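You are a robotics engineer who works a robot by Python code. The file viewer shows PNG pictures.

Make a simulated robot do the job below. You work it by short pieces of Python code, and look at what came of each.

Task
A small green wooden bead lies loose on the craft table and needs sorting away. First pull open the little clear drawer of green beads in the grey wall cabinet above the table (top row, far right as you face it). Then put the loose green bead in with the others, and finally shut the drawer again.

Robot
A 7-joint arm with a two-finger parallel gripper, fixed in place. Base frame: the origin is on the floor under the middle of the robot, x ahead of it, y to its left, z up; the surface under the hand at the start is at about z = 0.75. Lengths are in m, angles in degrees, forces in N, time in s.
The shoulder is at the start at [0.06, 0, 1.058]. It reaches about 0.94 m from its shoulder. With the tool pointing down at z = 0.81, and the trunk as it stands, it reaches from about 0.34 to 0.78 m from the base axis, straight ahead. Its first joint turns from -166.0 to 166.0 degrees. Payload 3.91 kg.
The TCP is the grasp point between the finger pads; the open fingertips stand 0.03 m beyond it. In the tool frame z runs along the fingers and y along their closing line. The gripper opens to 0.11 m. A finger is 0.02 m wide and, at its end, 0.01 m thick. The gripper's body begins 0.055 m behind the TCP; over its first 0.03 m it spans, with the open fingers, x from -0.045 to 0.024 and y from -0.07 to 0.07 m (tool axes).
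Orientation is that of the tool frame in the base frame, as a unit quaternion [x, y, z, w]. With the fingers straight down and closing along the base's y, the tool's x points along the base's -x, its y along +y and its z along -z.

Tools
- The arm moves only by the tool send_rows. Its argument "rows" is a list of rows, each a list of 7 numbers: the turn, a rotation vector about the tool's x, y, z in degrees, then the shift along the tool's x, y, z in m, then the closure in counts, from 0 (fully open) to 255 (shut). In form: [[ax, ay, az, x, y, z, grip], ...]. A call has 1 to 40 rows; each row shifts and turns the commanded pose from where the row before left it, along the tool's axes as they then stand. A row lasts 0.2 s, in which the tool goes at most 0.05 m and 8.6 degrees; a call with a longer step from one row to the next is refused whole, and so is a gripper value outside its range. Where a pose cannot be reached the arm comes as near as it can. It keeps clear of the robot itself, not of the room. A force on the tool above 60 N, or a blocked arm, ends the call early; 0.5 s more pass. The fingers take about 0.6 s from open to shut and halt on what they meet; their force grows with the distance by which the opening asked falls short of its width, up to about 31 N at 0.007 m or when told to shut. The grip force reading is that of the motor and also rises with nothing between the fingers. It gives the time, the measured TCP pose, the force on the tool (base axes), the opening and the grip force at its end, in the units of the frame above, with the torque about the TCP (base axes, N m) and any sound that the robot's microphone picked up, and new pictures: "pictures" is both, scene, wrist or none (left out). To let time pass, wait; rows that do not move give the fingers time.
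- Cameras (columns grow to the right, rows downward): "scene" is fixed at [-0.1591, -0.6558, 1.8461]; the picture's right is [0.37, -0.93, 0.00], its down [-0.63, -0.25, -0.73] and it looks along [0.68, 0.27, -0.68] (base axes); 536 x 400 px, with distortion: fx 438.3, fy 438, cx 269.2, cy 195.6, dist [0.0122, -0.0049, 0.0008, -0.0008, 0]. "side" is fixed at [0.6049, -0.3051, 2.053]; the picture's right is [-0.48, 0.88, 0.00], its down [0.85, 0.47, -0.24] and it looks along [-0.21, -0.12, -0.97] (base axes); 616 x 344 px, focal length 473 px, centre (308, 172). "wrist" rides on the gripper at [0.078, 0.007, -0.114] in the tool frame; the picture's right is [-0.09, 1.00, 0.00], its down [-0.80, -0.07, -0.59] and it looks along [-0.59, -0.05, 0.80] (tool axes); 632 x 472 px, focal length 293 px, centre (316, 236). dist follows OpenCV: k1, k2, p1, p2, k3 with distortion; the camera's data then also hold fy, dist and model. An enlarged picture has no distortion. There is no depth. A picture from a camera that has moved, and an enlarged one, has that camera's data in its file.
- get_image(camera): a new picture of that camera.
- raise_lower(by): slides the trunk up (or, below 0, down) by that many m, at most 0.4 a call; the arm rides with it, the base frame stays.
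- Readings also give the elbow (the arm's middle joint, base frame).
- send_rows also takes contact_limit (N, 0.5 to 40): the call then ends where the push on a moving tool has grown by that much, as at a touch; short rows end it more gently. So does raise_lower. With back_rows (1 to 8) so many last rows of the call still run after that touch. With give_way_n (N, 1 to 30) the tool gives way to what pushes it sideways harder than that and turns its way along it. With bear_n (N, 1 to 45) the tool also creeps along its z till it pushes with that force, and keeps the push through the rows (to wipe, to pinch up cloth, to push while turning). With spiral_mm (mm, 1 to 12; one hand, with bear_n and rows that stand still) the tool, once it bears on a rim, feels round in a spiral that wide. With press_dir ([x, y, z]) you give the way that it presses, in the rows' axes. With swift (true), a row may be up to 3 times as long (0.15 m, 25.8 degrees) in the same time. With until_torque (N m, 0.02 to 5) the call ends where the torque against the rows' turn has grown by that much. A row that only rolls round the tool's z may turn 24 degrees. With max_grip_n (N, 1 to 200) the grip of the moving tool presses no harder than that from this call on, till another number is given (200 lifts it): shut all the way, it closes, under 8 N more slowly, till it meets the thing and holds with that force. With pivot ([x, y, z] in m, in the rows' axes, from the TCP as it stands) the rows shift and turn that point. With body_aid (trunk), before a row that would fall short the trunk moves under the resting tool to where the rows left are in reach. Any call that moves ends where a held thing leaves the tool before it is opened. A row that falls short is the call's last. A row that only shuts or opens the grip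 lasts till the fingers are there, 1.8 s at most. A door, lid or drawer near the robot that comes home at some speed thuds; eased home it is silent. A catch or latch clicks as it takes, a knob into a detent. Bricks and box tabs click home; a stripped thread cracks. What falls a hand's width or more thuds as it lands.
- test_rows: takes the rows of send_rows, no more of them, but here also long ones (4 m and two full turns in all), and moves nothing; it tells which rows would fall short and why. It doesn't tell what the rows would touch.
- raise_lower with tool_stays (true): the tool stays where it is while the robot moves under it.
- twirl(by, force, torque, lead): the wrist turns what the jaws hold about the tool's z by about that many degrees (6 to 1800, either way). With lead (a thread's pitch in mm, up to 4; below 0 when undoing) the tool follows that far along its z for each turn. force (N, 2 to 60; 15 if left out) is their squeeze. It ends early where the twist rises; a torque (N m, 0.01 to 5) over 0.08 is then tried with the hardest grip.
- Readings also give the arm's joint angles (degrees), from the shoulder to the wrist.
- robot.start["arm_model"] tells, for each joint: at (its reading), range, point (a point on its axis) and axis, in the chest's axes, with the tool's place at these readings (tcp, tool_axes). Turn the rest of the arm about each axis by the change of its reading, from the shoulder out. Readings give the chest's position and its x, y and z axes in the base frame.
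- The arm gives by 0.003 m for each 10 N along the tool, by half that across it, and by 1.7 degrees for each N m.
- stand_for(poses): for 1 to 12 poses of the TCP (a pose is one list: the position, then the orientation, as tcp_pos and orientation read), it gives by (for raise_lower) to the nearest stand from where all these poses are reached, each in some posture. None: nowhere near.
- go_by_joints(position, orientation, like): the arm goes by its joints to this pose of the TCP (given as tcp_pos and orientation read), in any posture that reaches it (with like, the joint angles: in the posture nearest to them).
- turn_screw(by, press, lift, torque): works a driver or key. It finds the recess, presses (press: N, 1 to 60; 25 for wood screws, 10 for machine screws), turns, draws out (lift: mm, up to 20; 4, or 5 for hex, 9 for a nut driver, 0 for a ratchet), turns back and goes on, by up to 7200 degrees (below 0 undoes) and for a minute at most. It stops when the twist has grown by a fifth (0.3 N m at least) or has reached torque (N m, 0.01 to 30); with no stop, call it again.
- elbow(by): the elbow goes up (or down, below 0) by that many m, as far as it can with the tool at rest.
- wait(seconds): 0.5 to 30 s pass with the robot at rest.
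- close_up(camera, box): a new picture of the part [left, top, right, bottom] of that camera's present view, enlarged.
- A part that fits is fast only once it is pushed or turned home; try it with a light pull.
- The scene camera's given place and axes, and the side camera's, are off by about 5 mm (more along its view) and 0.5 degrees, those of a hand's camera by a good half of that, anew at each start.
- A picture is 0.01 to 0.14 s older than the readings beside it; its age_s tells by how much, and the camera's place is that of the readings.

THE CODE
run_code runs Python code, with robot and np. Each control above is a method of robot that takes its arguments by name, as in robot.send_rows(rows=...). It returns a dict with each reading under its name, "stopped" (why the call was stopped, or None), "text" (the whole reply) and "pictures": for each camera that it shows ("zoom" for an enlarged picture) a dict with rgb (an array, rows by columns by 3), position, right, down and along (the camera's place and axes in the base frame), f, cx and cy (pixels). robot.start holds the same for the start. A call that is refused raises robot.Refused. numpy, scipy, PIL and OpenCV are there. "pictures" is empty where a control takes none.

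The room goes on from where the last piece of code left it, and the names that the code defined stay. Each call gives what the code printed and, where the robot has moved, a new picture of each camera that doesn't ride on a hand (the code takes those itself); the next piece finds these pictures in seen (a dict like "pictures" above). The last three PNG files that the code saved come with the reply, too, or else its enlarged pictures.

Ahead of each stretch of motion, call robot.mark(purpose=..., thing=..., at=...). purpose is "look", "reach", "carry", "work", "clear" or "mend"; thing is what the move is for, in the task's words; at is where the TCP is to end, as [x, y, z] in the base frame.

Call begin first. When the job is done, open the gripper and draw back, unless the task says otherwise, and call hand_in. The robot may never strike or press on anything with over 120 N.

Request:
begin()

```text
The code runs in /workdir/runs/start0.
time_s: 0.0
tcp_pos: [0.2294, -0.2476, 1.4182]
orientation: [0.001, 1.0, -0.001, 0.001]
wrist_force: [0.0, 0.8, 0.9]
torque: [0.01, -0.02, -0.04]
width: 0.11
grasp_force: 0.0
joint angles: [54.6, -5.9, -0.7, 70.6, -0.1, 115.2, -55.4]
elbow: [0.0585, -0.0024, 1.4425]
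trunk travel left (down, up): [-0.503, 0.107]
chest position: [-0.0004, 0.0009, 1.0572]
chest axes: [[1.0, 0.0002, 0.0], [-0.0002, 1.0, 0.0], [0.0, 0.0, 1.0]]
at 0 s; pictures: scene, side
```

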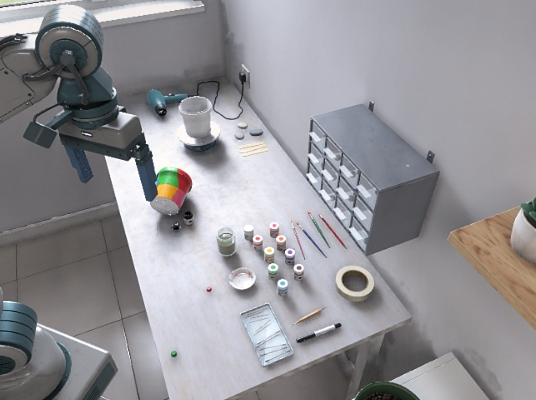

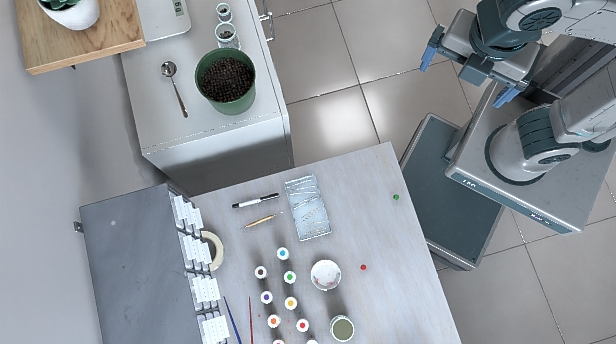

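```python
from PIL import Image
import json
s=robot.start
for k,v in s.items():
    if k not in('pictures','text'): print(k,v)
for k,v in s['pictures'].items():
    print(k,{a:b for a,b in v.items() if a!='rgb'})
z1=robot.close_up(camera='scene',box=[290,90,450,260])['pictures']['zoom']
z2=robot.close_up(camera='side',box=[130,170,290,344])['pictures']['zoom']
w=robot.get_image(camera='wrist')['pictures']['wrist']
for n,p in (('a',z1),('b',z2),('c',w)):
    Image.fromarray(p['rgb']).save(n+'.png'); print(p['rgb'].shape,{a:b for a,b in p.items() if a!='rgb'})
```

```text
stopped None
time_s 0.0
tcp_pos [0.2294, -0.2476, 1.4182]
orientation [0.001, 1.0, -0.001, 0.001]
wrist_force [0.0, 0.8, 0.9]
torque [0.01, -0.02, -0.04]
width 0.11
grasp_force 0.0
joint angles [54.6, -5.9, -0.7, 70.6, -0.1, 115.2, -55.4]
elbow [0.0585, -0.0024, 1.4425]
trunk travel left (down, up) [-0.503, 0.107]
chest position [-0.0004, 0.0009, 1.0572]
chest axes [[1.0, 0.0002, 0.0], [-0.0002, 1.0, 0.0], [0.0, 0.0, 1.0]]
arm_model {'at': [54.64, -5.91, -0.74, 70.58, -0.09, 115.16, -55.43], 'range': [[-164.0, 164.0], [-84.0, 118.0], [-147.0, 147.0], [2.0, 147.0], [-164.0, 164.0], [-115.0, 115.0], [-172.0, 172.0]], 'point': [[0.06, 0.0, -0.1599], [0.06, 0.0, 0.0001], [0.0532, 0.0096, 0.1135], [0.0587, 0.001, 0.3819], [0.1069, -0.0691, 0.464], [0.229, -0.2462, 0.5658], [0.2291, -0.2464, 0.4958]], 'axis': [[0.0, 0.0, -1.0], [0.8156, 0.5786, 0.0], [-0.0596, 0.084, 0.9947], [0.823, 0.568, 0.0013], [0.513, -0.7442, 0.4278], [0.8234, 0.5675, -0.0001], [0.0016, -0.0024, -1.0]], 'slides': [False, False, False, False, False, False, False], 'tcp': [0.2293, -0.2467, 0.3608], 'tool_axes': [[-1.0, 0.0, -0.0016], [0.0, 1.0, -0.0024], [0.0016, -0.0024, -1.0]]}
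scene {'position': array([-0.1591, -0.6558,  1.8461]), 'right': array([ 0.3678, -0.9299,  0.    ]), 'down': array([-0.6338, -0.2507, -0.7318]), 'along': array([ 0.6805,  0.2692, -0.6815]), 'f': 438.3, 'cx': 269.2, 'cy': 195.6, 'fy': 438.0, 'dist': array([ 0.0122, -0.0049,  0.0008, -0.0008,  0.    ]), 'model': 'radial', 'age_s': 0.106}
wrist {'position': array([ 0.1507, -0.2399,  1.5324]), 'right': array([ 0.0883,  0.9961, -0.0036]), 'down': array([ 0.7992, -0.0686,  0.5971]), 'along': array([ 0.5946, -0.0557, -0.8021]), 'f': 293.0, 'cx': 316.0, 'cy': 236.0, 'age_s': 0.015}
side {'position': array([ 0.6049, -0.3051,  2.053 ]), 'right': array([-0.4826,  0.8759,  0.    ]), 'down': array([ 0.8494,  0.468 , -0.244 ]), 'along': array([-0.2137, -0.1177, -0.9698]), 'f': 472.6, 'cx': 308.0, 'cy': 172.0, 'age_s': 0.08}
(396, 536, 3) {'position': array([-0.1591, -0.6558,  1.8461]), 'right': array([ 0.3678, -0.9299,  0.    ]), 'down': array([-0.6338, -0.2507, -0.7318]), 'along': array([ 0.6805,  0.2692, -0.6815]), 'f': 1019.4, 'cx': 33.6, 'cy': 245.6, 'age_s': 0.106}
(344, 616, 3) {'position': array([ 0.6049, -0.3051,  2.053 ]), 'right': array([-0.4826,  0.8759,  0.    ]), 'down': array([ 0.8494,  0.468 , -0.244 ]), 'along': array([-0.2137, -0.1177, -0.9698]), 'f': 934.3, 'cx': 501.7, 'cy': 4.0, 'age_s': 0.08}
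(472, 632, 3) {'position': array([ 0.1507, -0.2399,  1.5324]), 'right': array([ 0.0883,  0.9961, -0.0036]), 'down': array([ 0.7992, -0.0686,  0.5971]), 'along': array([ 0.5946, -0.0557, -0.8021]), 'f': 293.0, 'cx': 316.0, 'cy': 236.0, 'age_s': 0.015}
at 0 s; pictures: a.png, b.png, c.png
```

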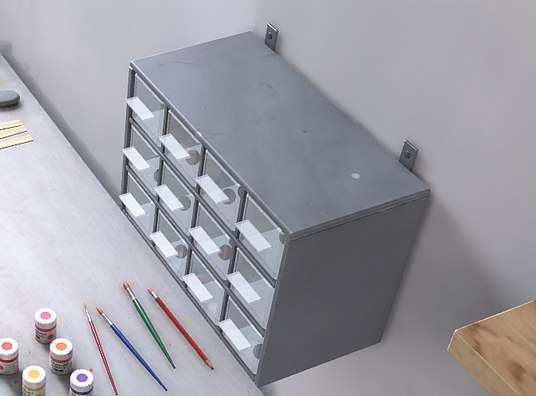

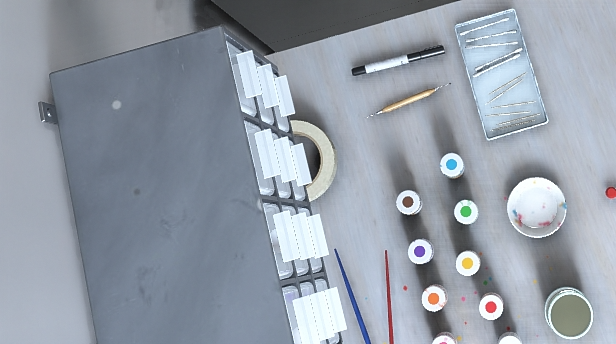

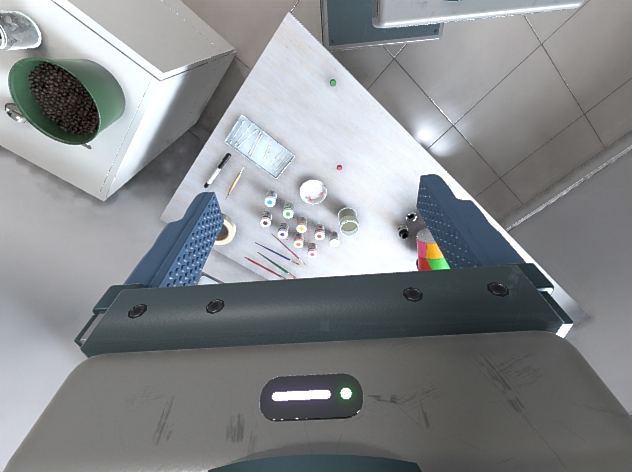

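```python
def zoom(cam,box,name=None,scale=2):
    p=robot.close_up(camera=cam,box=box)['pictures']['zoom']
    if name:
        im=Image.fromarray(p['rgb']); im=im.resize((im.width*scale,im.height*scale),Image.LANCZOS); im.save(name+'.png')
    print(name,p['rgb'].shape,p['f'],p['cx'],p['cy'])
    return p
zs=zoom('scene',[335,160,405,212],'a')
zd=zoom('side',[150,175,240,240],'b')
zs2=zoom('scene',[295,105,395,260],'c')
```

```text
a (396, 536, 3) 3332.0 -498.1 271.0
b (344, 616, 3) 2501.0 906.0 -15.9
c (396, 536, 3) 1117.8 74.6 231.2
at 0 s; pictures: a.png, b.png, c.png
```

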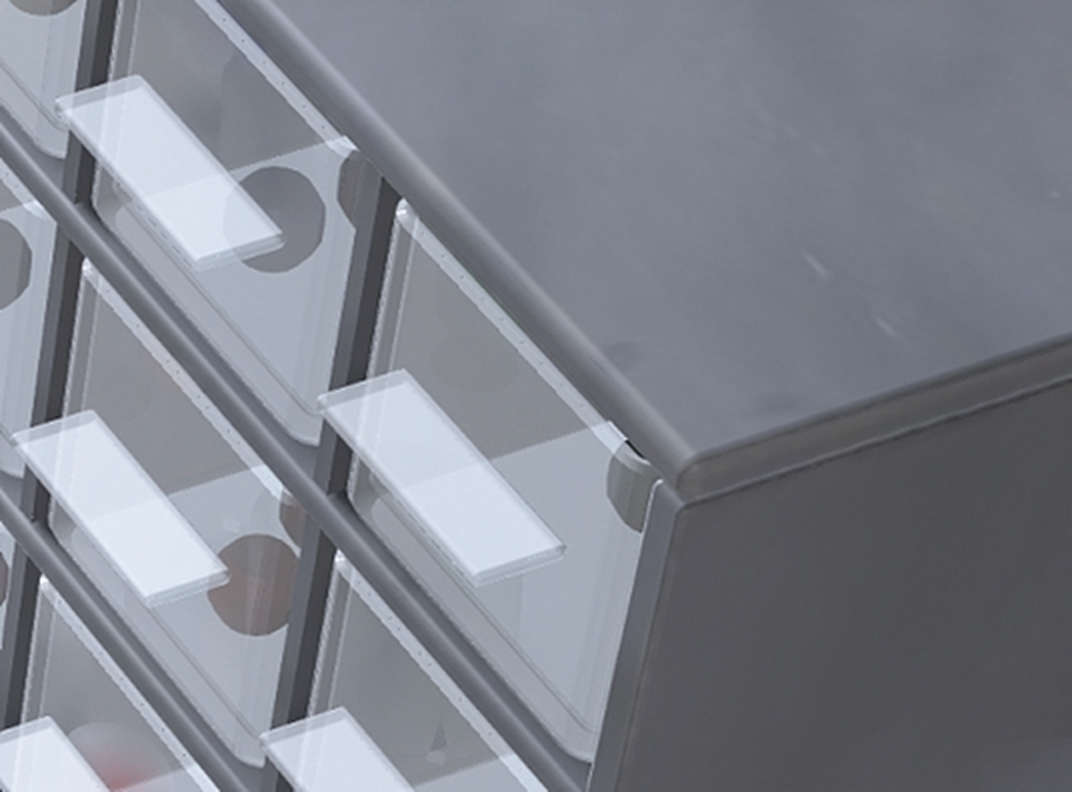

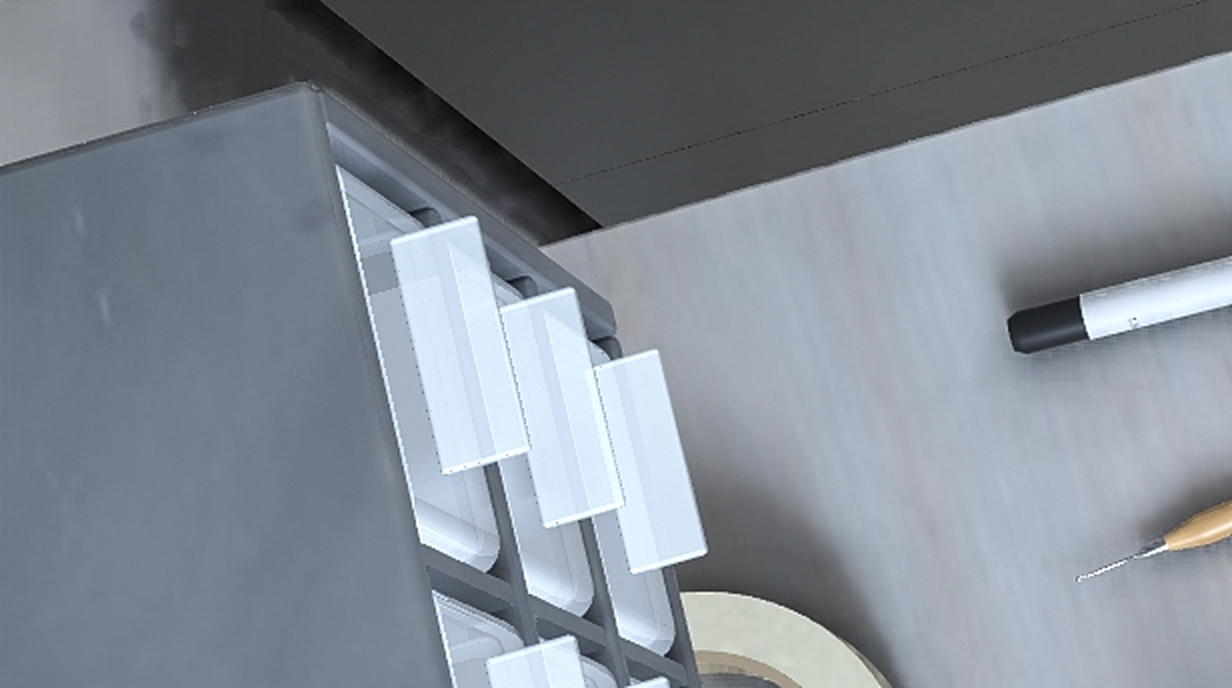

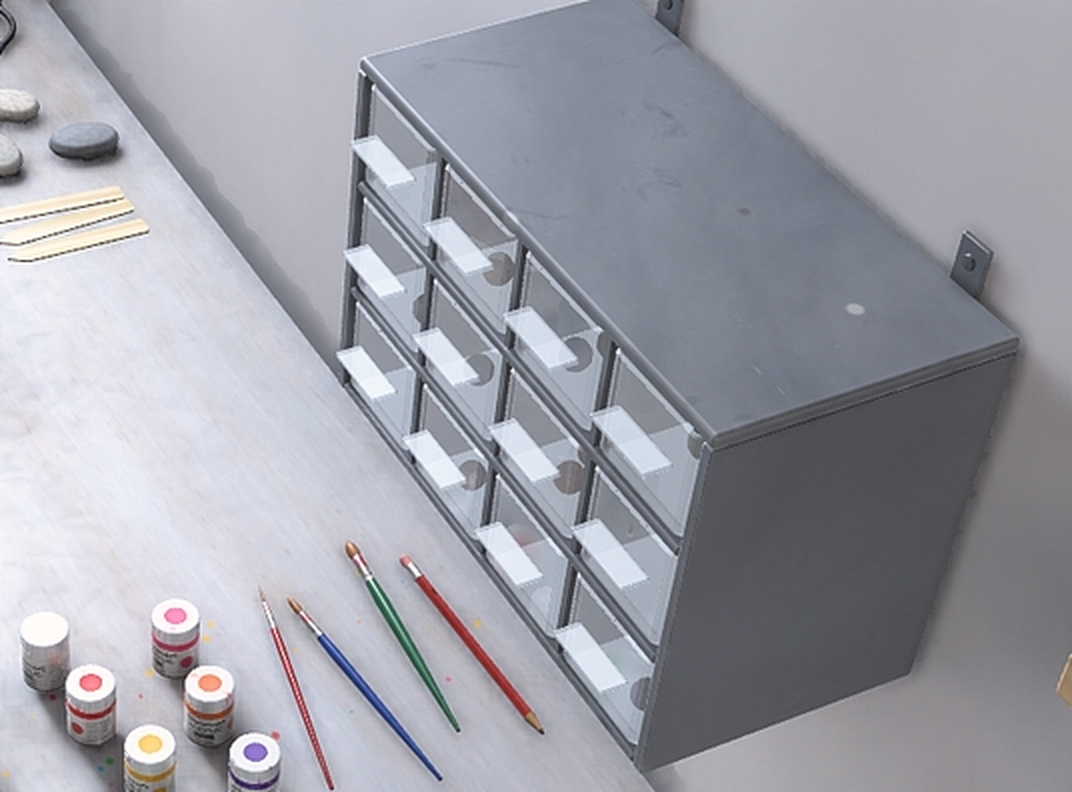

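```python
import cv2
from scipy.spatial.transform import Rotation as R
np.set_printoptions(precision=4,suppress=True)
def ray(p,u,v,sc=1):
    if sc!=1: u=(u+0.5)/sc-0.5; v=(v+0.5)/sc-0.5
    fy=p.get('fy',p['f'])
    x=(u-p['cx'])/p['f']; y=(v-p['cy'])/fy
    if 'dist' in p:
        K=np.array([[p['f'],0,p['cx']],[0,fy,p['cy']],[0,0,1]])
        x,y=cv2.undistortPoints(np.array([[[u,v]]],float),K,np.array(p['dist']))[0,0]
    d=p['along']+x*p['right']+y*p['down']
    return np.array(p['position']),d/np.linalg.norm(d)
def tri(*rs):
    A=np.zeros((3,3));b=np.zeros(3)
    for o,d in rs:
        M=np.eye(3)-np.outer(d,d);A+=M;b+=M@o
    X=np.linalg.solve(A,b)
    return X,[round(float(np.linalg.norm(np.cross(X-o,d))),4) for o,d in rs]
def onz(r,z):
    o,d=r; return o+d*(z-o[2])/d[2]
def proj(p,X):
    d=np.array(X)-p['position']; z=d@p['along']
    return np.array([p['cx']+p['f']*(d@p['right'])/z,p['cy']+p.get('fy',p['f'])*(d@p['down'])/z])
pts={'ol':((320,397),(529,447)),'il':((405,370),(444,470)),'ir':((565,545),(392,240)),'or':((478,577),(476,216)),'cab':((690,462),(312,85)),
'ol2':((263,735),(623,503)),'il2':((343,708),(543,525)), 'or_n':((198,262),(574,636)),'ir_n':((283,236),(488,660))}
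P={}
for k,(a,b) in pts.items():
    P[k],e=tri(ray(zs,*a,2),ray(zd,*b,2)); print(k,P[k],e)
print(tri(ray(zs2,1018,342,2),ray(z2,51,74)))
print('far corner',onz(ray(zs2,364,58,2),P['cab'][2]))
bs=zoom('scene',[153,339,193,369],'a',1)
bd=zoom('side',[371,183,421,211],'b',1)
bw=zoom('wrist',[303,60,363,105],'c',1)
```

```text
ol [ 0.5977 -0.565   1.1889] [0.0009, 0.0009]
il [ 0.6082 -0.5756  1.1891] [0.0008, 0.0008]
ir [ 0.5783 -0.6056  1.1896] [0.0009, 0.0009]
or [ 0.5676 -0.5952  1.189 ] [0.001, 0.001]
cab [ 0.5634 -0.6206  1.2233] [0.0011, 0.0011]
ol2 [ 0.5976 -0.5653  1.1186] [0.0013, 0.0013]
il2 [ 0.6083 -0.5758  1.1187] [0.0009, 0.0009]
or_n [ 0.6217 -0.5407  1.1884] [0.0009, 0.0009]
ir_n [ 0.6323 -0.5513  1.1886] [0.0008, 0.0008]
(array([ 0.6748, -0.7313,  1.2213]), [0.0009, 0.0009])
far corner [ 0.7831 -0.4     1.2233]
a (396, 536, 3) 5793.9 1535.0 -1890.3
b (344, 616, 3) 5805.8 -773.1 -135.1
c (472, 632, 3) 3073.5 137.7 1846.0
at 0 s; pictures: a.png, b.png, c.png
```

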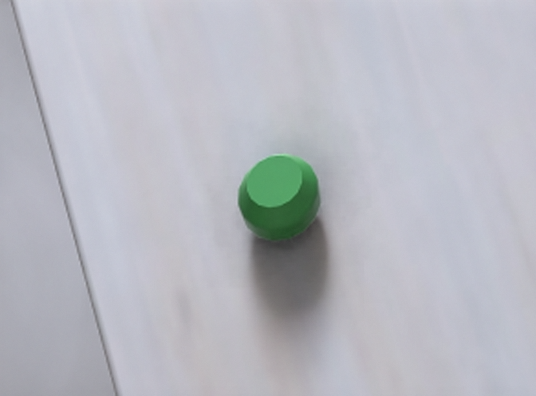

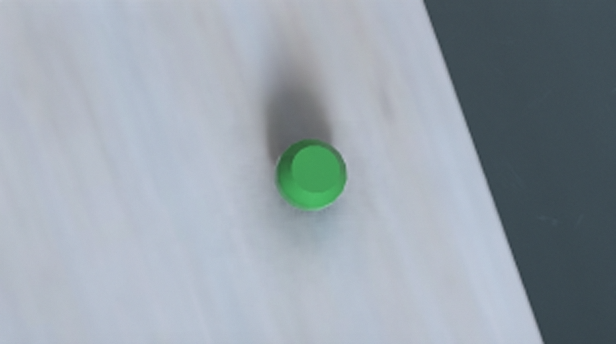

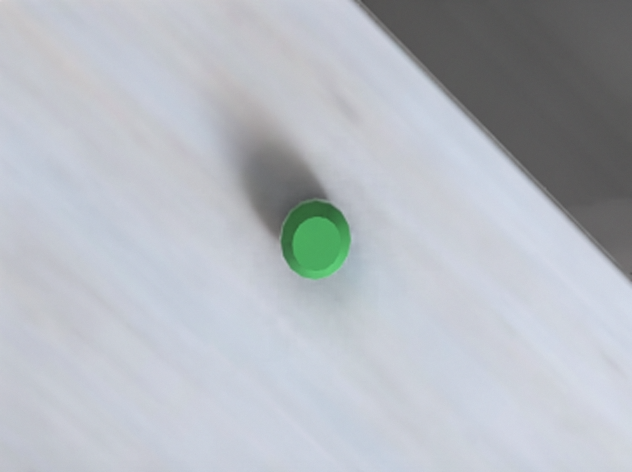

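```python
rs=[ray(bs,274,181),ray(bd,315,168),ray(bw,316.5,243)]
print(tri(*rs)); print(tri(rs[0],rs[1]),tri(rs[0],rs[2]),tri(rs[1],rs[2]))
rs=[ray(bs,279,199),ray(bd,311.5,174.5),ray(bw,316,239)]
B,e=tri(*rs);print(B,e)
for p,wd in((bs,82),(bd,71),(bw,70)):
    print(wd/p['f']*((B-p['position'])@p['along']))
S=robot.start['pictures']
print('red',tri(ray(S['scene'],209,290),ray(S['side'],363,267),ray(w,339,168)))
print('corner',tri(ray(S['side'],390,142),ray(w,290,13)))
for n,k in (('a','scene'),('b','side')):
    im=Image.fromarray(S[k]['rgb']); im.resize((im.width*2,im.height*2),Image.LANCZOS).save(n+'.png')
zf=zoom('wrist',[100,140,540,330],'c',2)
```

```text
(array([ 0.27  , -0.2152,  0.77  ]), [0.0048, 0.005, 0.0059])
(array([ 0.2669, -0.2157,  0.768 ]), [0.0037, 0.0037]) (array([ 0.2778, -0.2121,  0.7483]), [0.0019, 0.0019]) (array([ 0.272 , -0.2145,  0.794 ]), [0.0002, 0.0002])
[ 0.2701 -0.215   0.7629] [0.005, 0.0053, 0.0062]
0.016260334610775813
0.01604540937130531
0.015641909705142593
red (array([ 0.4826, -0.2091,  0.7645]), [0.0058, 0.0043, 0.007])
corner (array([ 0.1374, -0.2969,  0.7818]), [0.0022, 0.0022])
c (472, 632, 3) 420.9 310.3 237.4
at 0 s; pictures: a.png, b.png, c.png
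```

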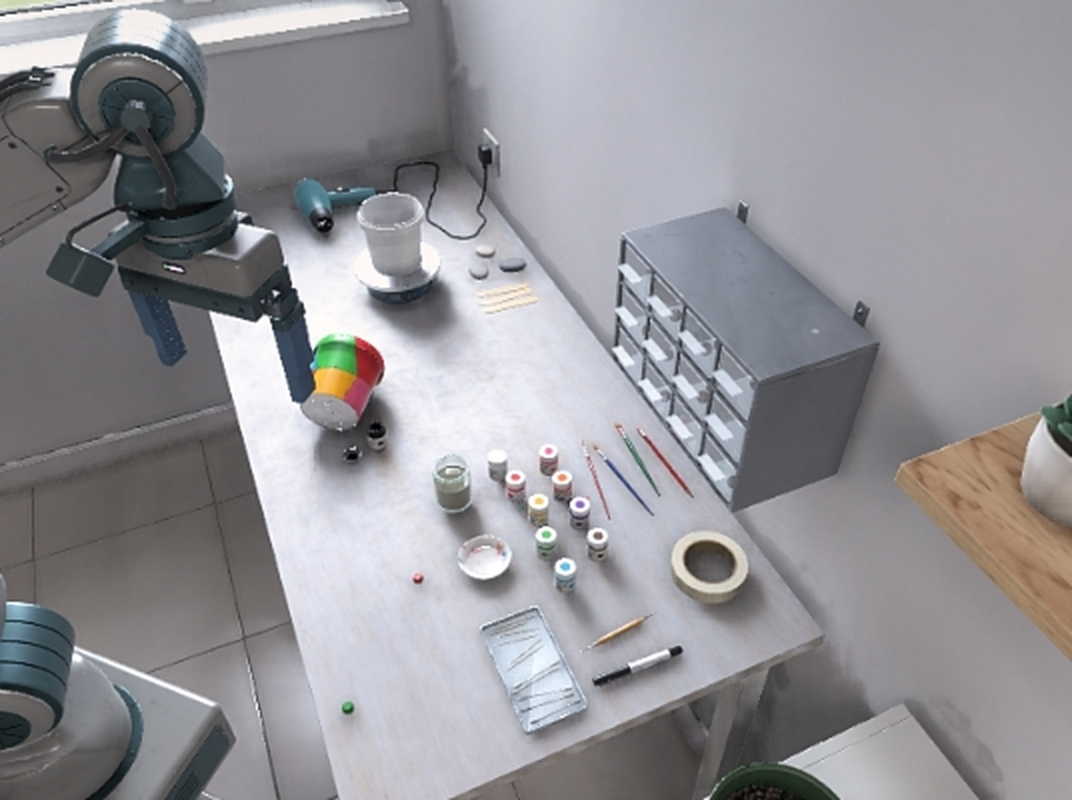

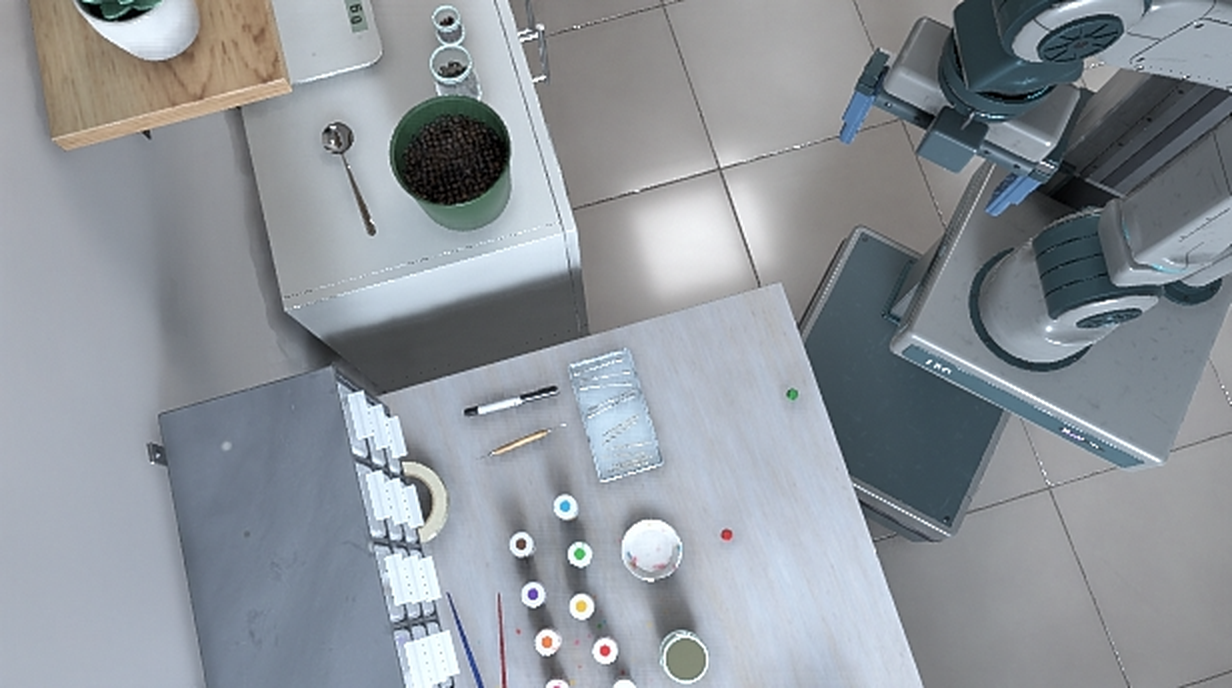

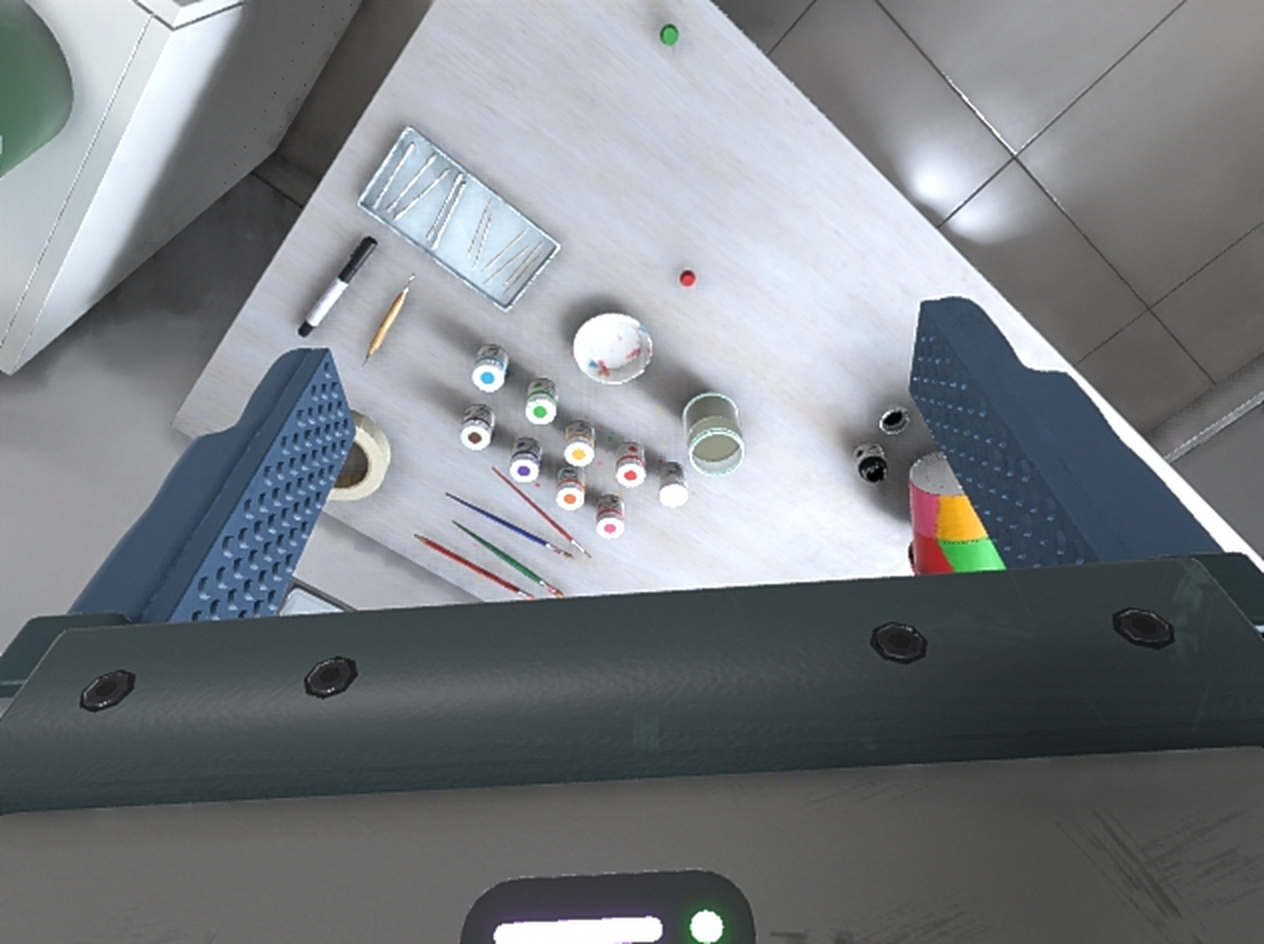

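```python
from scipy.spatial.transform import Slerp
from scipy.interpolate import CubicSpline
def ori(yaw,pitch):
    # tool z points along heading yaw, pitched down by pitch; camera on the lower / robot side
    y,p=np.radians(yaw),np.radians(pitch)
    z=np.array([np.cos(y)*np.cos(p),np.sin(y)*np.cos(p),-np.sin(p)]); Y=np.array([-np.sin(y),np.cos(y),0])
    return R.from_matrix(np.c_[np.cross(Y,z),Y,z])
def cnt(wd): return float(np.clip(255*(1-wd/0.11),0,255))
def to_rows(p0,r0,poses):
    rows=[]
    for p,r,g in poses:
        rows.append([*np.degrees((r0.inv()*r).as_rotvec()),*r0.inv().apply(np.array(p)-p0),g]); p0,r0=np.array(p),r
    return [[float(x) for x in r] for r in rows]
def bez(ctrl,t):
    c=[np.array(x,float) for x in ctrl]
    while len(c)>1: c=[(1-t)*a+t*b for a,b in zip(c[:-1],c[1:])]
    return c[0]
def ease(n,k=3):
    v=np.minimum(np.minimum(np.arange(1,n+1),np.arange(n,0,-1)),k).astype(float); return np.cumsum(v)/v.sum()
def sm(s,a,b): 
    x=np.clip((s-a)/(b-a),0,1); return 0.5*x+0.5*x*x*(3-2*x)
def path(ctrl,r0,r1,g0,g1,vmax=0.04,wmax=7.0,rspan=(0,1),gspan=(0,1)):
    ts=np.linspace(0,1,400); C=np.array([bez(ctrl,t) for t in ts]); L=np.r_[0,np.cumsum(np.linalg.norm(np.diff(C,axis=0),axis=1))]
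    sl=Slerp([0,1],R.concatenate([r0,r1]))
    for n in range(2,200):
        poses=[(bez(ctrl,np.interp(s*L[-1],L,ts)),sl(sm(s,*rspan)),round(g0+(g1-g0)*sm(s,*gspan))) for s in ease(n)]
        rows=to_rows(np.array(ctrl[0]),r0,poses); a=np.array(rows)
        if np.linalg.norm(a[:,3:6],axis=1).max()<=vmax and np.linalg.norm(a[:,:3],axis=1).max()<=wmax: return rows
last=robot.start
def cur(): return np.array(last['tcp_pos']),R.from_quat(last['orientation'])
def send(rows,**k):
    global last
    last=robot.send_rows(rows=rows,**k); print(last['text']); return last
YAW=-45.0
nin=np.array([np.cos(np.radians(YAW)),np.sin(np.radians(YAW)),0]); left=np.array([-nin[1],nin[0],0]); up=np.array([0,0,1.])
for a,b in(('or','ol'),('ir','il'),('or','or_n')): d=P[b]-P[a]; print(np.degrees(np.arctan2(d[1],d[0])),np.linalg.norm(d))
F=(P['il']+P['ir'])/2-up*0.001   # tab root centre on the drawer front
Rg=ori(YAW,25)
G=F-nin*0.002+up*0.005-Rg.apply([-0.01,0,0.03]); print(F,G)
pre=G-nin*0.06+up*0.005
p0,r0=cur()
rows=path([p0,p0+nin*0.15-up*0.05,pre-nin*0.12+up*0.03,pre],r0,Rg,0,cnt(0.064)); print(len(rows))
t=robot.test_rows(rows=rows); print(t)
for yaw in (0,-20,-45):
    print(yaw,robot.stand_for(poses=[[0.272,-0.214,0.783,*ori(yaw,90).as_quat()],[0.272,-0.214,0.88,*ori(yaw,90).as_quat()]])['text'])
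for pit in (45,55,65):
    rr=ori(YAW,pit); pp=F-nin*0.04-rr.apply([0,0,0.025])
    print(pit,robot.stand_for(poses=[[*pp,*rr.as_quat()]])['text'])
```

```text
45.08306745009425 0.04262867272135394
45.15904749290604 0.04230354836408919
45.25314631648866 0.07683522536906065
[ 0.5932 -0.5906  1.1883] [ 0.5696 -0.567   1.1969]
16
{'stopped': None, 'text': 'every row is in reach', 'every row is in reach': '', 'pictures': {}}
0 by: 0.0
-20 by: 0.0
-45 by: 0.0
45 by: 0.1
55 by: 0.1
65 by: None
at 0 s; pictures: scene, side
```

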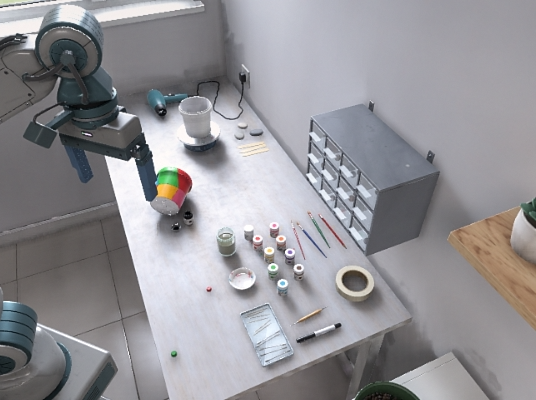

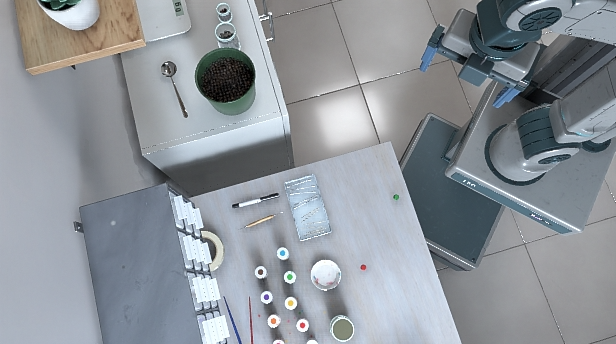

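```python
for pit in (35,45,55,60):
  for dz in (0,0.06):
    rr=ori(YAW,pit); pp=F-nin*0.04-rr.apply([0,0,0.025])+up*dz
    print(pit,dz,robot.test_rows(rows=to_rows(p0,r0,[(pp,rr,0)]))['text'])
for yaw in (0,-20,-45):
    rr=ori(yaw,90)
    print(yaw,robot.test_rows(rows=to_rows(p0,r0,[(pre,Rg,0),([0.36,-0.33,1.05],ori((yaw-45)/2,70),0),([0.28,-0.22,0.88],rr,0),([0.272,-0.214,0.783],rr,0)]))['text'])
```

```text
35 0 every row is in reach
35 0.06 every row is in reach
45 0 every row is in reach
45 0.06 every row is in reach
55 0 every row is in reach
55 0.06 every row is in reach
60 0 every row is in reach
60 0.06 would fall short: row 1 (row 1: the arm is stretched; short by 0.034 m and 4.0 degrees; the last pose is in reach with the trunk moved by 0.05 m; with body_aid the robot looks for a place from which the rows are in reach)
0 every row is in reach
-20 every row is in reach
-45 every row is in reach
at 0 s; pictures: scene, side
```

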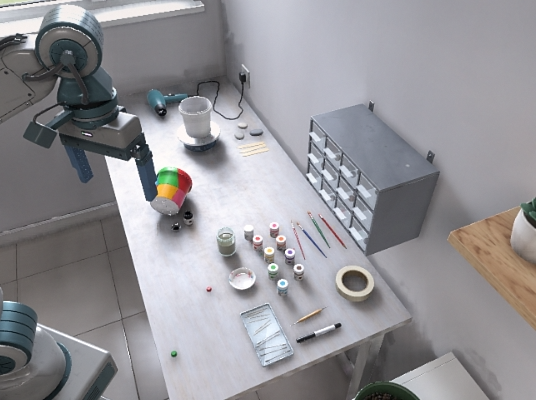

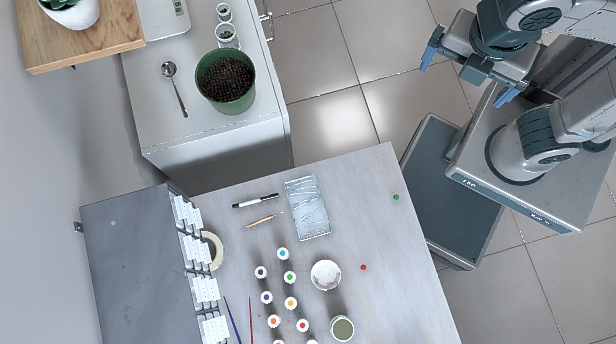

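```python
pre=G-nin*0.05+up*0.004
rows=path([p0,p0+nin*0.14-up*0.07,pre-nin*0.12+up*0.04,pre],r0,Rg,0,cnt(0.064),rspan=(0,0.95))
print(robot.test_rows(rows=rows)['text'],pre,Rg.as_quat())
robot.mark(purpose='reach',thing='drawer of green beads',at=G.tolist())
r=send(rows)
w1=robot.get_image(camera='wrist')['pictures']['wrist']
Image.fromarray(w1['rgb']).resize((1264,944),Image.LANCZOS).save('a.png')
u,v=proj(w1,F); print(u,v)
zw1=zoom('wrist',[int(u-80),int(v-60),int(u+80),int(v+60)],'b')
```

```text
every row is in reach [ 0.5343 -0.5316  1.2009] [ 0.3228  0.7792 -0.2056  0.4964]
time_s: 3.9
tcp_pos: [0.5326, -0.5299, 1.2017]
orientation: [0.321, 0.78, -0.207, 0.495]
wrist_force: [0.1, -0.5, -0.4]
torque: [-0.01, 0.02, -0.01]
width: 0.065
grasp_force: 0.1
joint angles: [54.2, 24.0, 6.6, 89.2, 37.4, 2.8, -41.4]
elbow: [0.1725, -0.1491, 1.3895]
joints allow a turn about the tool's z of: [250.0, -240.0]
trunk travel left (down, up): [-0.503, 0.107]
chest position: [-0.0005, 0.0009, 1.0572]
chest axes: [[1.0, 0.0, 0.0001], [0.0, 1.0, 0.0], [-0.0001, 0.0, 1.0]]
318.29818016209083 189.4310277220739
b (472, 632, 3) 1152.6 308.1 420.9
at 4 s; pictures: scene, side, a.png, b.png
```

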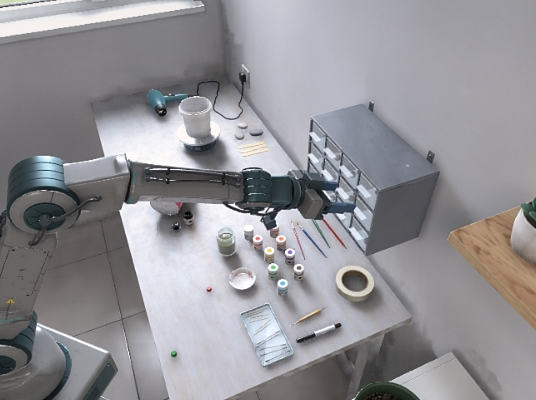

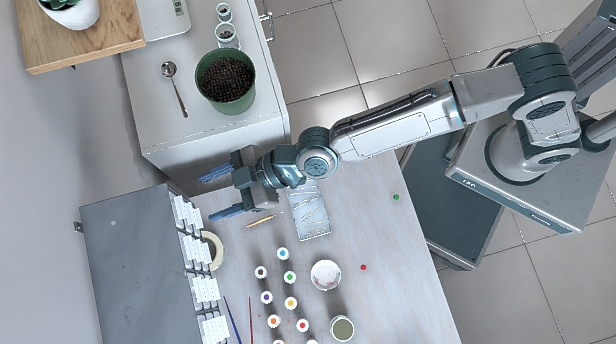

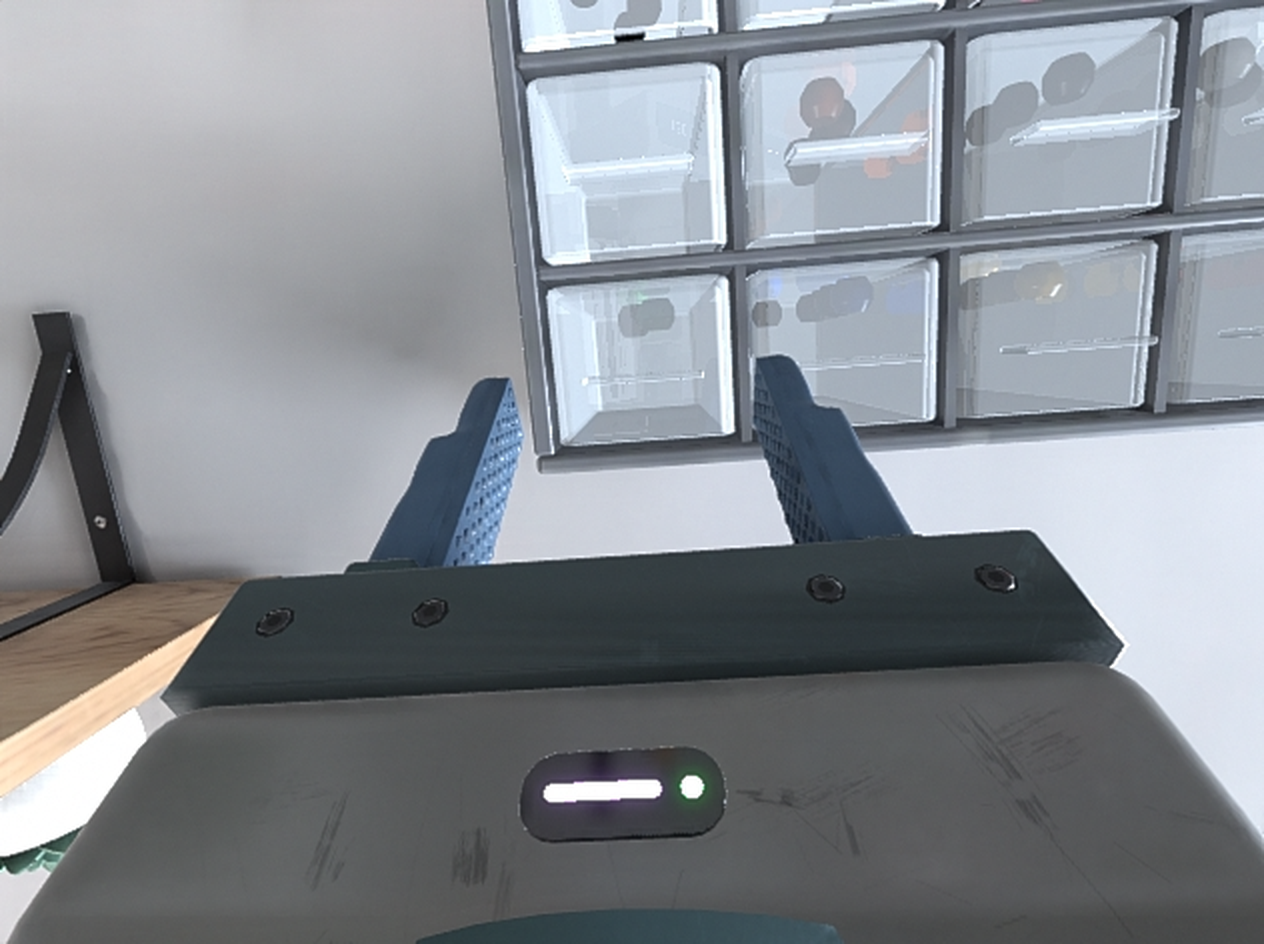

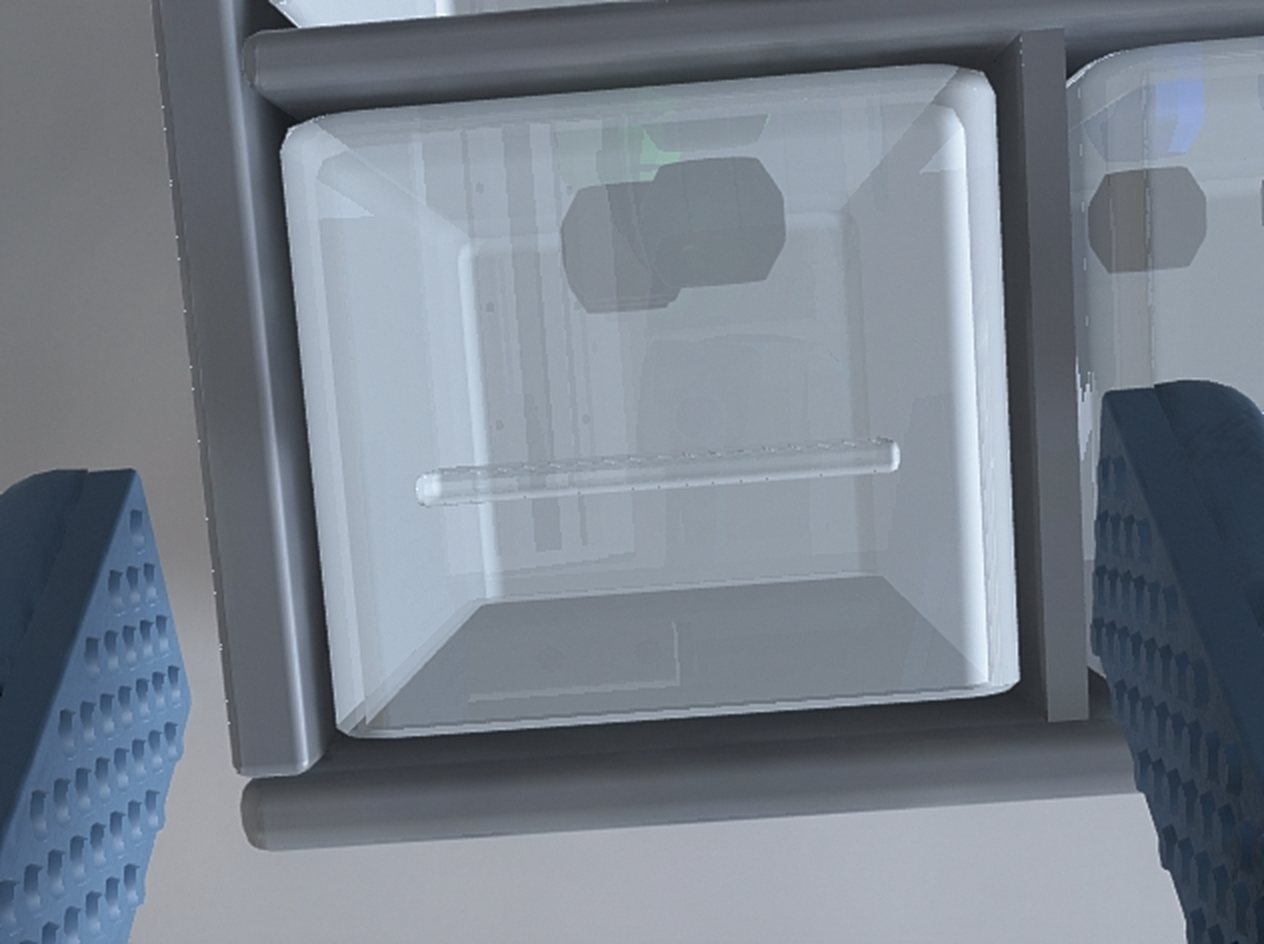

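```python
p1,r1=cur()
def cab(X): d=np.array(X)-F; return np.array([d@nin,d@left,d[2]])
print('wrist cam',cab(zw1['position']))
for k,uv in (('or',(416,490)),('ol',(901,455)),('cab',(243,845))):
    a,b=pts[k]
    rw=ray(zw1,*uv,2)
    X,e=tri(ray(zs,*a,2),ray(zd,*b,2),rw,rw,rw,rw); print(k,cab(X),e,cab(P[k]))
ra,rb=ray(zw1,416,490,2),ray(zw1,901,455,2)
for dpt in (-0.02,-0.015,-0.01):
    q=[o+d*((F+nin*dpt-o)@nin)/(d@nin) for o,d in (ra,rb)]; print(dpt,cab(q[0]),cab(q[1]),np.linalg.norm(q[0]-q[1]))
# finger corners in the tool frame
for uv,y in (((135,470),-0.0325),((190,700),-0.0325),((1105,392),0.0325),((1092,635),0.0325)):
    o,d=ray(zw1,*uv,2); o=r1.inv().apply(o-p1); d=r1.inv().apply(d)
    print(uv,o+d*(y-o[1])/d[1],o+d*(0.03-o[2])/d[2])
zs3=zoom('scene',[315,165,395,225],'a')
zd3=zoom('side',[160,165,250,235],'b')
for y in(-0.0325,0.0325):
  for x in(-0.01,0.01):
    X=p1+r1.apply([x,y,0.03]); print(x,y,proj(zs3,X)*2,proj(zd3,X)*2,proj(zw1,X)*2)
```

```text
wrist cam [-0.2211  0.0073 -0.0088]
or [-0.014  -0.0197 -0.0007] [0.0014, 0.0022, 0.0006, 0.0006, 0.0006, 0.0006] [-0.0148 -0.0214  0.0007]
ol [-0.0144  0.0233 -0.0006] [0.0018, 0.0022, 0.0007, 0.0007, 0.0007, 0.0007] [-0.0149  0.0212  0.0006]
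cab [ 0.0009 -0.0416  0.0333] [0.0014, 0.0016, 0.0003, 0.0003, 0.0003, 0.0003] [ 0.0001 -0.0423  0.035 ]
-0.02 [-0.02   -0.0183 -0.001 ] [-0.02    0.0236 -0.0008] 0.041907122331349245
-0.015 [-0.015  -0.019  -0.0008] [-0.015   0.024  -0.0006] 0.04294926979448118
-0.01 [-0.01   -0.0196 -0.0006] [-0.01    0.0244 -0.0004] 0.04399141725761304
(135, 470) [ 0.0066 -0.0325  0.0308] [ 0.007  -0.0323  0.03  ]
(190, 700) [-0.0125 -0.0325  0.0308] [-0.012  -0.0323  0.03  ]
(1105, 392) [0.0111 0.0325 0.0212] [0.0068 0.0341 0.03  ]
(1092, 635) [-0.0078  0.0325  0.0226] [-0.0124  0.0339  0.03  ]
a (396, 536, 3) 2884.9 -296.8 201.8
b (344, 616, 3) 2322.3 814.2 34.4
-0.01 -0.0325 [513.4395 502.2289] [561.7694 175.7497] [181.1622 677.2085]
0.01 -0.0325 [454.5995 596.7315] [625.5626 184.1529] [121.6831 429.8536]
-0.01 0.0325 [310.7866 259.3797] [641.2182 504.3703] [1073.606   607.4035]
0.01 0.0325 [256.5743 352.0975] [704.4513 506.1288] [1081.4798  348.9813]
at 4 s; pictures: a.png, b.png
```

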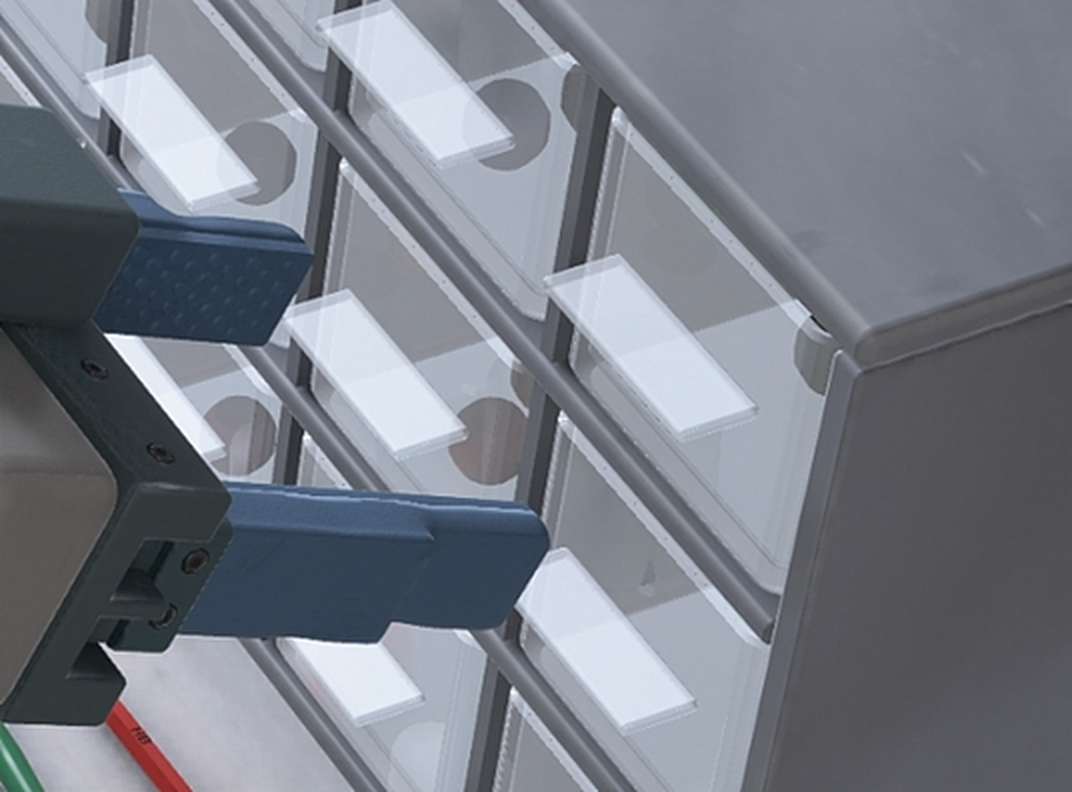

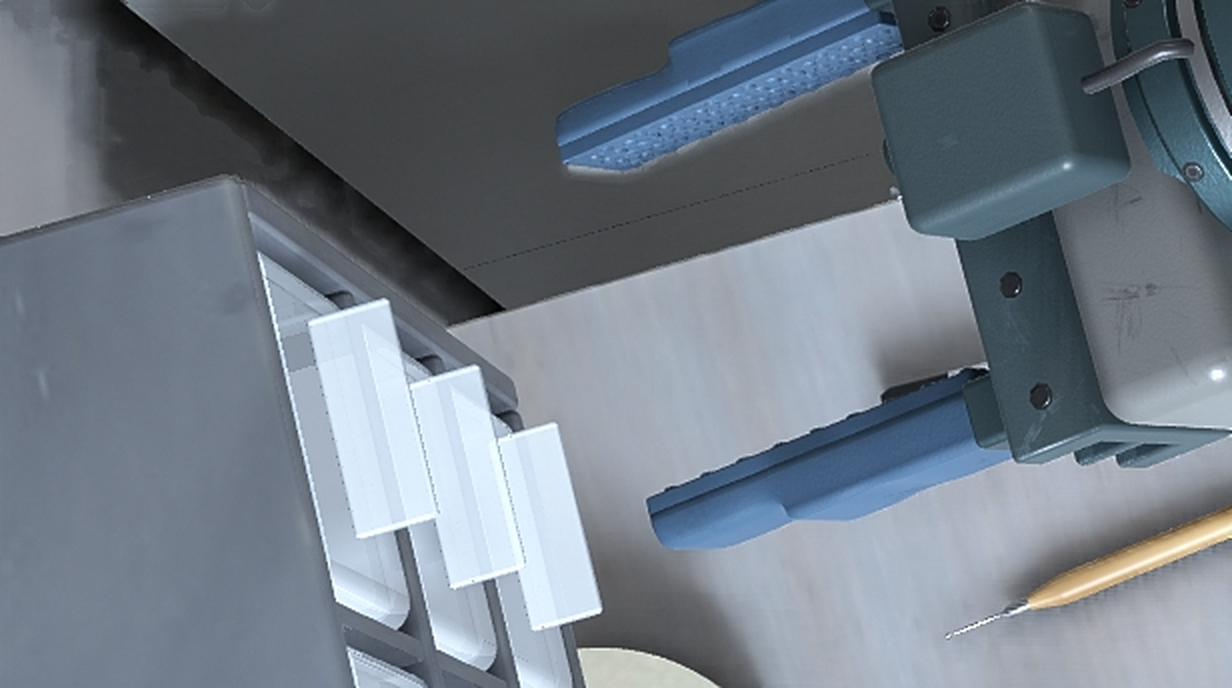

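```python
X,e=tri(ray(zs3,313,253,2),ray(zd3,646,499,2)); T=p1+r1.apply([-0.0096,0.0325,0.03]); print(cab(X),cab(T),cab(T)-cab(X),e)
F2=F+left*0.001-up*0.002
Rg=ori(YAW,33)
G=F2-nin*0.002+up*0.004-Rg.apply([-0.0096,0,0.03]); print(G,cab(G),cab(p1))
rows=path([p1,G-nin*0.025,G],r1,Rg,cnt(0.064),cnt(0.058),vmax=0.014,rspan=(0,0.7),gspan=(0,0.6))
print(len(rows),robot.test_rows(rows=rows)['text'])
```

```text
[-0.0553  0.032   0.0119] [-0.0546  0.0325  0.0092] [ 0.0007  0.0006 -0.0027] [0.0005, 0.0005]
[ 0.5711 -0.567   1.1986] [-0.0324  0.001   0.0103] [-0.0858  0.      0.0134]
6 every row is in reach
at 4 s; pictures: scene, side
```

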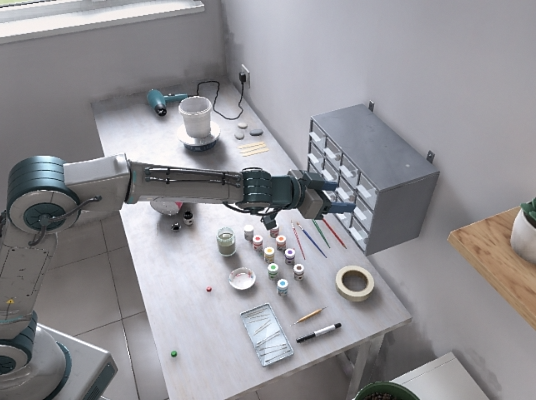

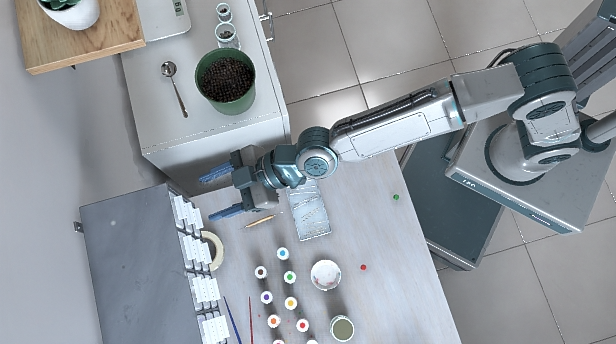

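```python
g=robot.get_image(camera='wrist'); print({k:v for k,v in g.items() if k!='pictures'})
W0=robot.start['pictures']['wrist']
Rw0=R.from_matrix(np.c_[W0['right'],W0['down'],W0['along']])
camt=r0.inv().apply(W0['position']-p0); camR=r0.inv()*Rw0
def pose_from(p):
    rr=R.from_matrix(np.c_[p['right'],p['down'],p['along']])*camR.inv(); return p['position']-rr.apply(camt),rr
for p in (w1,zw1,g['pictures']['wrist']):
    a,b=pose_from(p); print(a,b.as_quat())
```

```text
{'stopped': None, 'text': 'taken', 'taken': ''}
[ 0.5338 -0.531   1.2019] [ 0.3228  0.78   -0.2049  0.4953]
[ 0.5338 -0.531   1.2019] [ 0.3228  0.78   -0.2049  0.4953]
[ 0.5338 -0.531   1.2019] [ 0.3228  0.78   -0.2049  0.4953]
at 4 s; pictures: none, as the robot has not moved
```

```python
rows=path([pre,G-nin*0.025,G],ori(YAW,25),Rg,cnt(0.064),cnt(0.058),vmax=0.014,rspan=(0,0.7),gspan=(0,0.6))
robot.mark(purpose='reach',thing='drawer of green beads',at=G.tolist())
r=send(rows,contact_limit=6)
zs4=zoom('scene',[330,165,400,217],'a')
zd4=zoom('side',[150,175,240,240],'b')
zw4=zoom('wrist',[236,150,396,270],'c')
print(cab(pose_from(zw4)[0]),cab(G))
```

```text
time_s: 6.5
tcp_pos: [0.5731, -0.5647, 1.198]
orientation: [0.334, 0.812, -0.182, 0.443]
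wrist_force: [0.4, 1.3, 0.1]
torque: [0.02, 0.0, 0.0]
width: 0.059
grasp_force: 0.1
joint angles: [39.6, 34.2, -15.4, 69.9, 31.5, 21.8, -26.5]
elbow: [0.2409, -0.163, 1.3502]
joints allow a turn about the tool's z of: [220.0, -210.0]
trunk travel left (down, up): [-0.503, 0.107]
chest position: [-0.0004, 0.0009, 1.0572]
chest axes: [[1.0, 0.0, 0.0], [0.0, 1.0, 0.0], [0.0, 0.0, 1.0]]
a (396, 536, 3) 3332.0 -460.2 233.1
b (344, 616, 3) 2501.0 906.0 -15.9
c (472, 632, 3) 1152.6 316.0 338.3
[-0.0323  0.0026  0.0114] [-0.0324  0.001   0.0103]
at 7 s; pictures: scene, side, a.png, b.png, c.png
```

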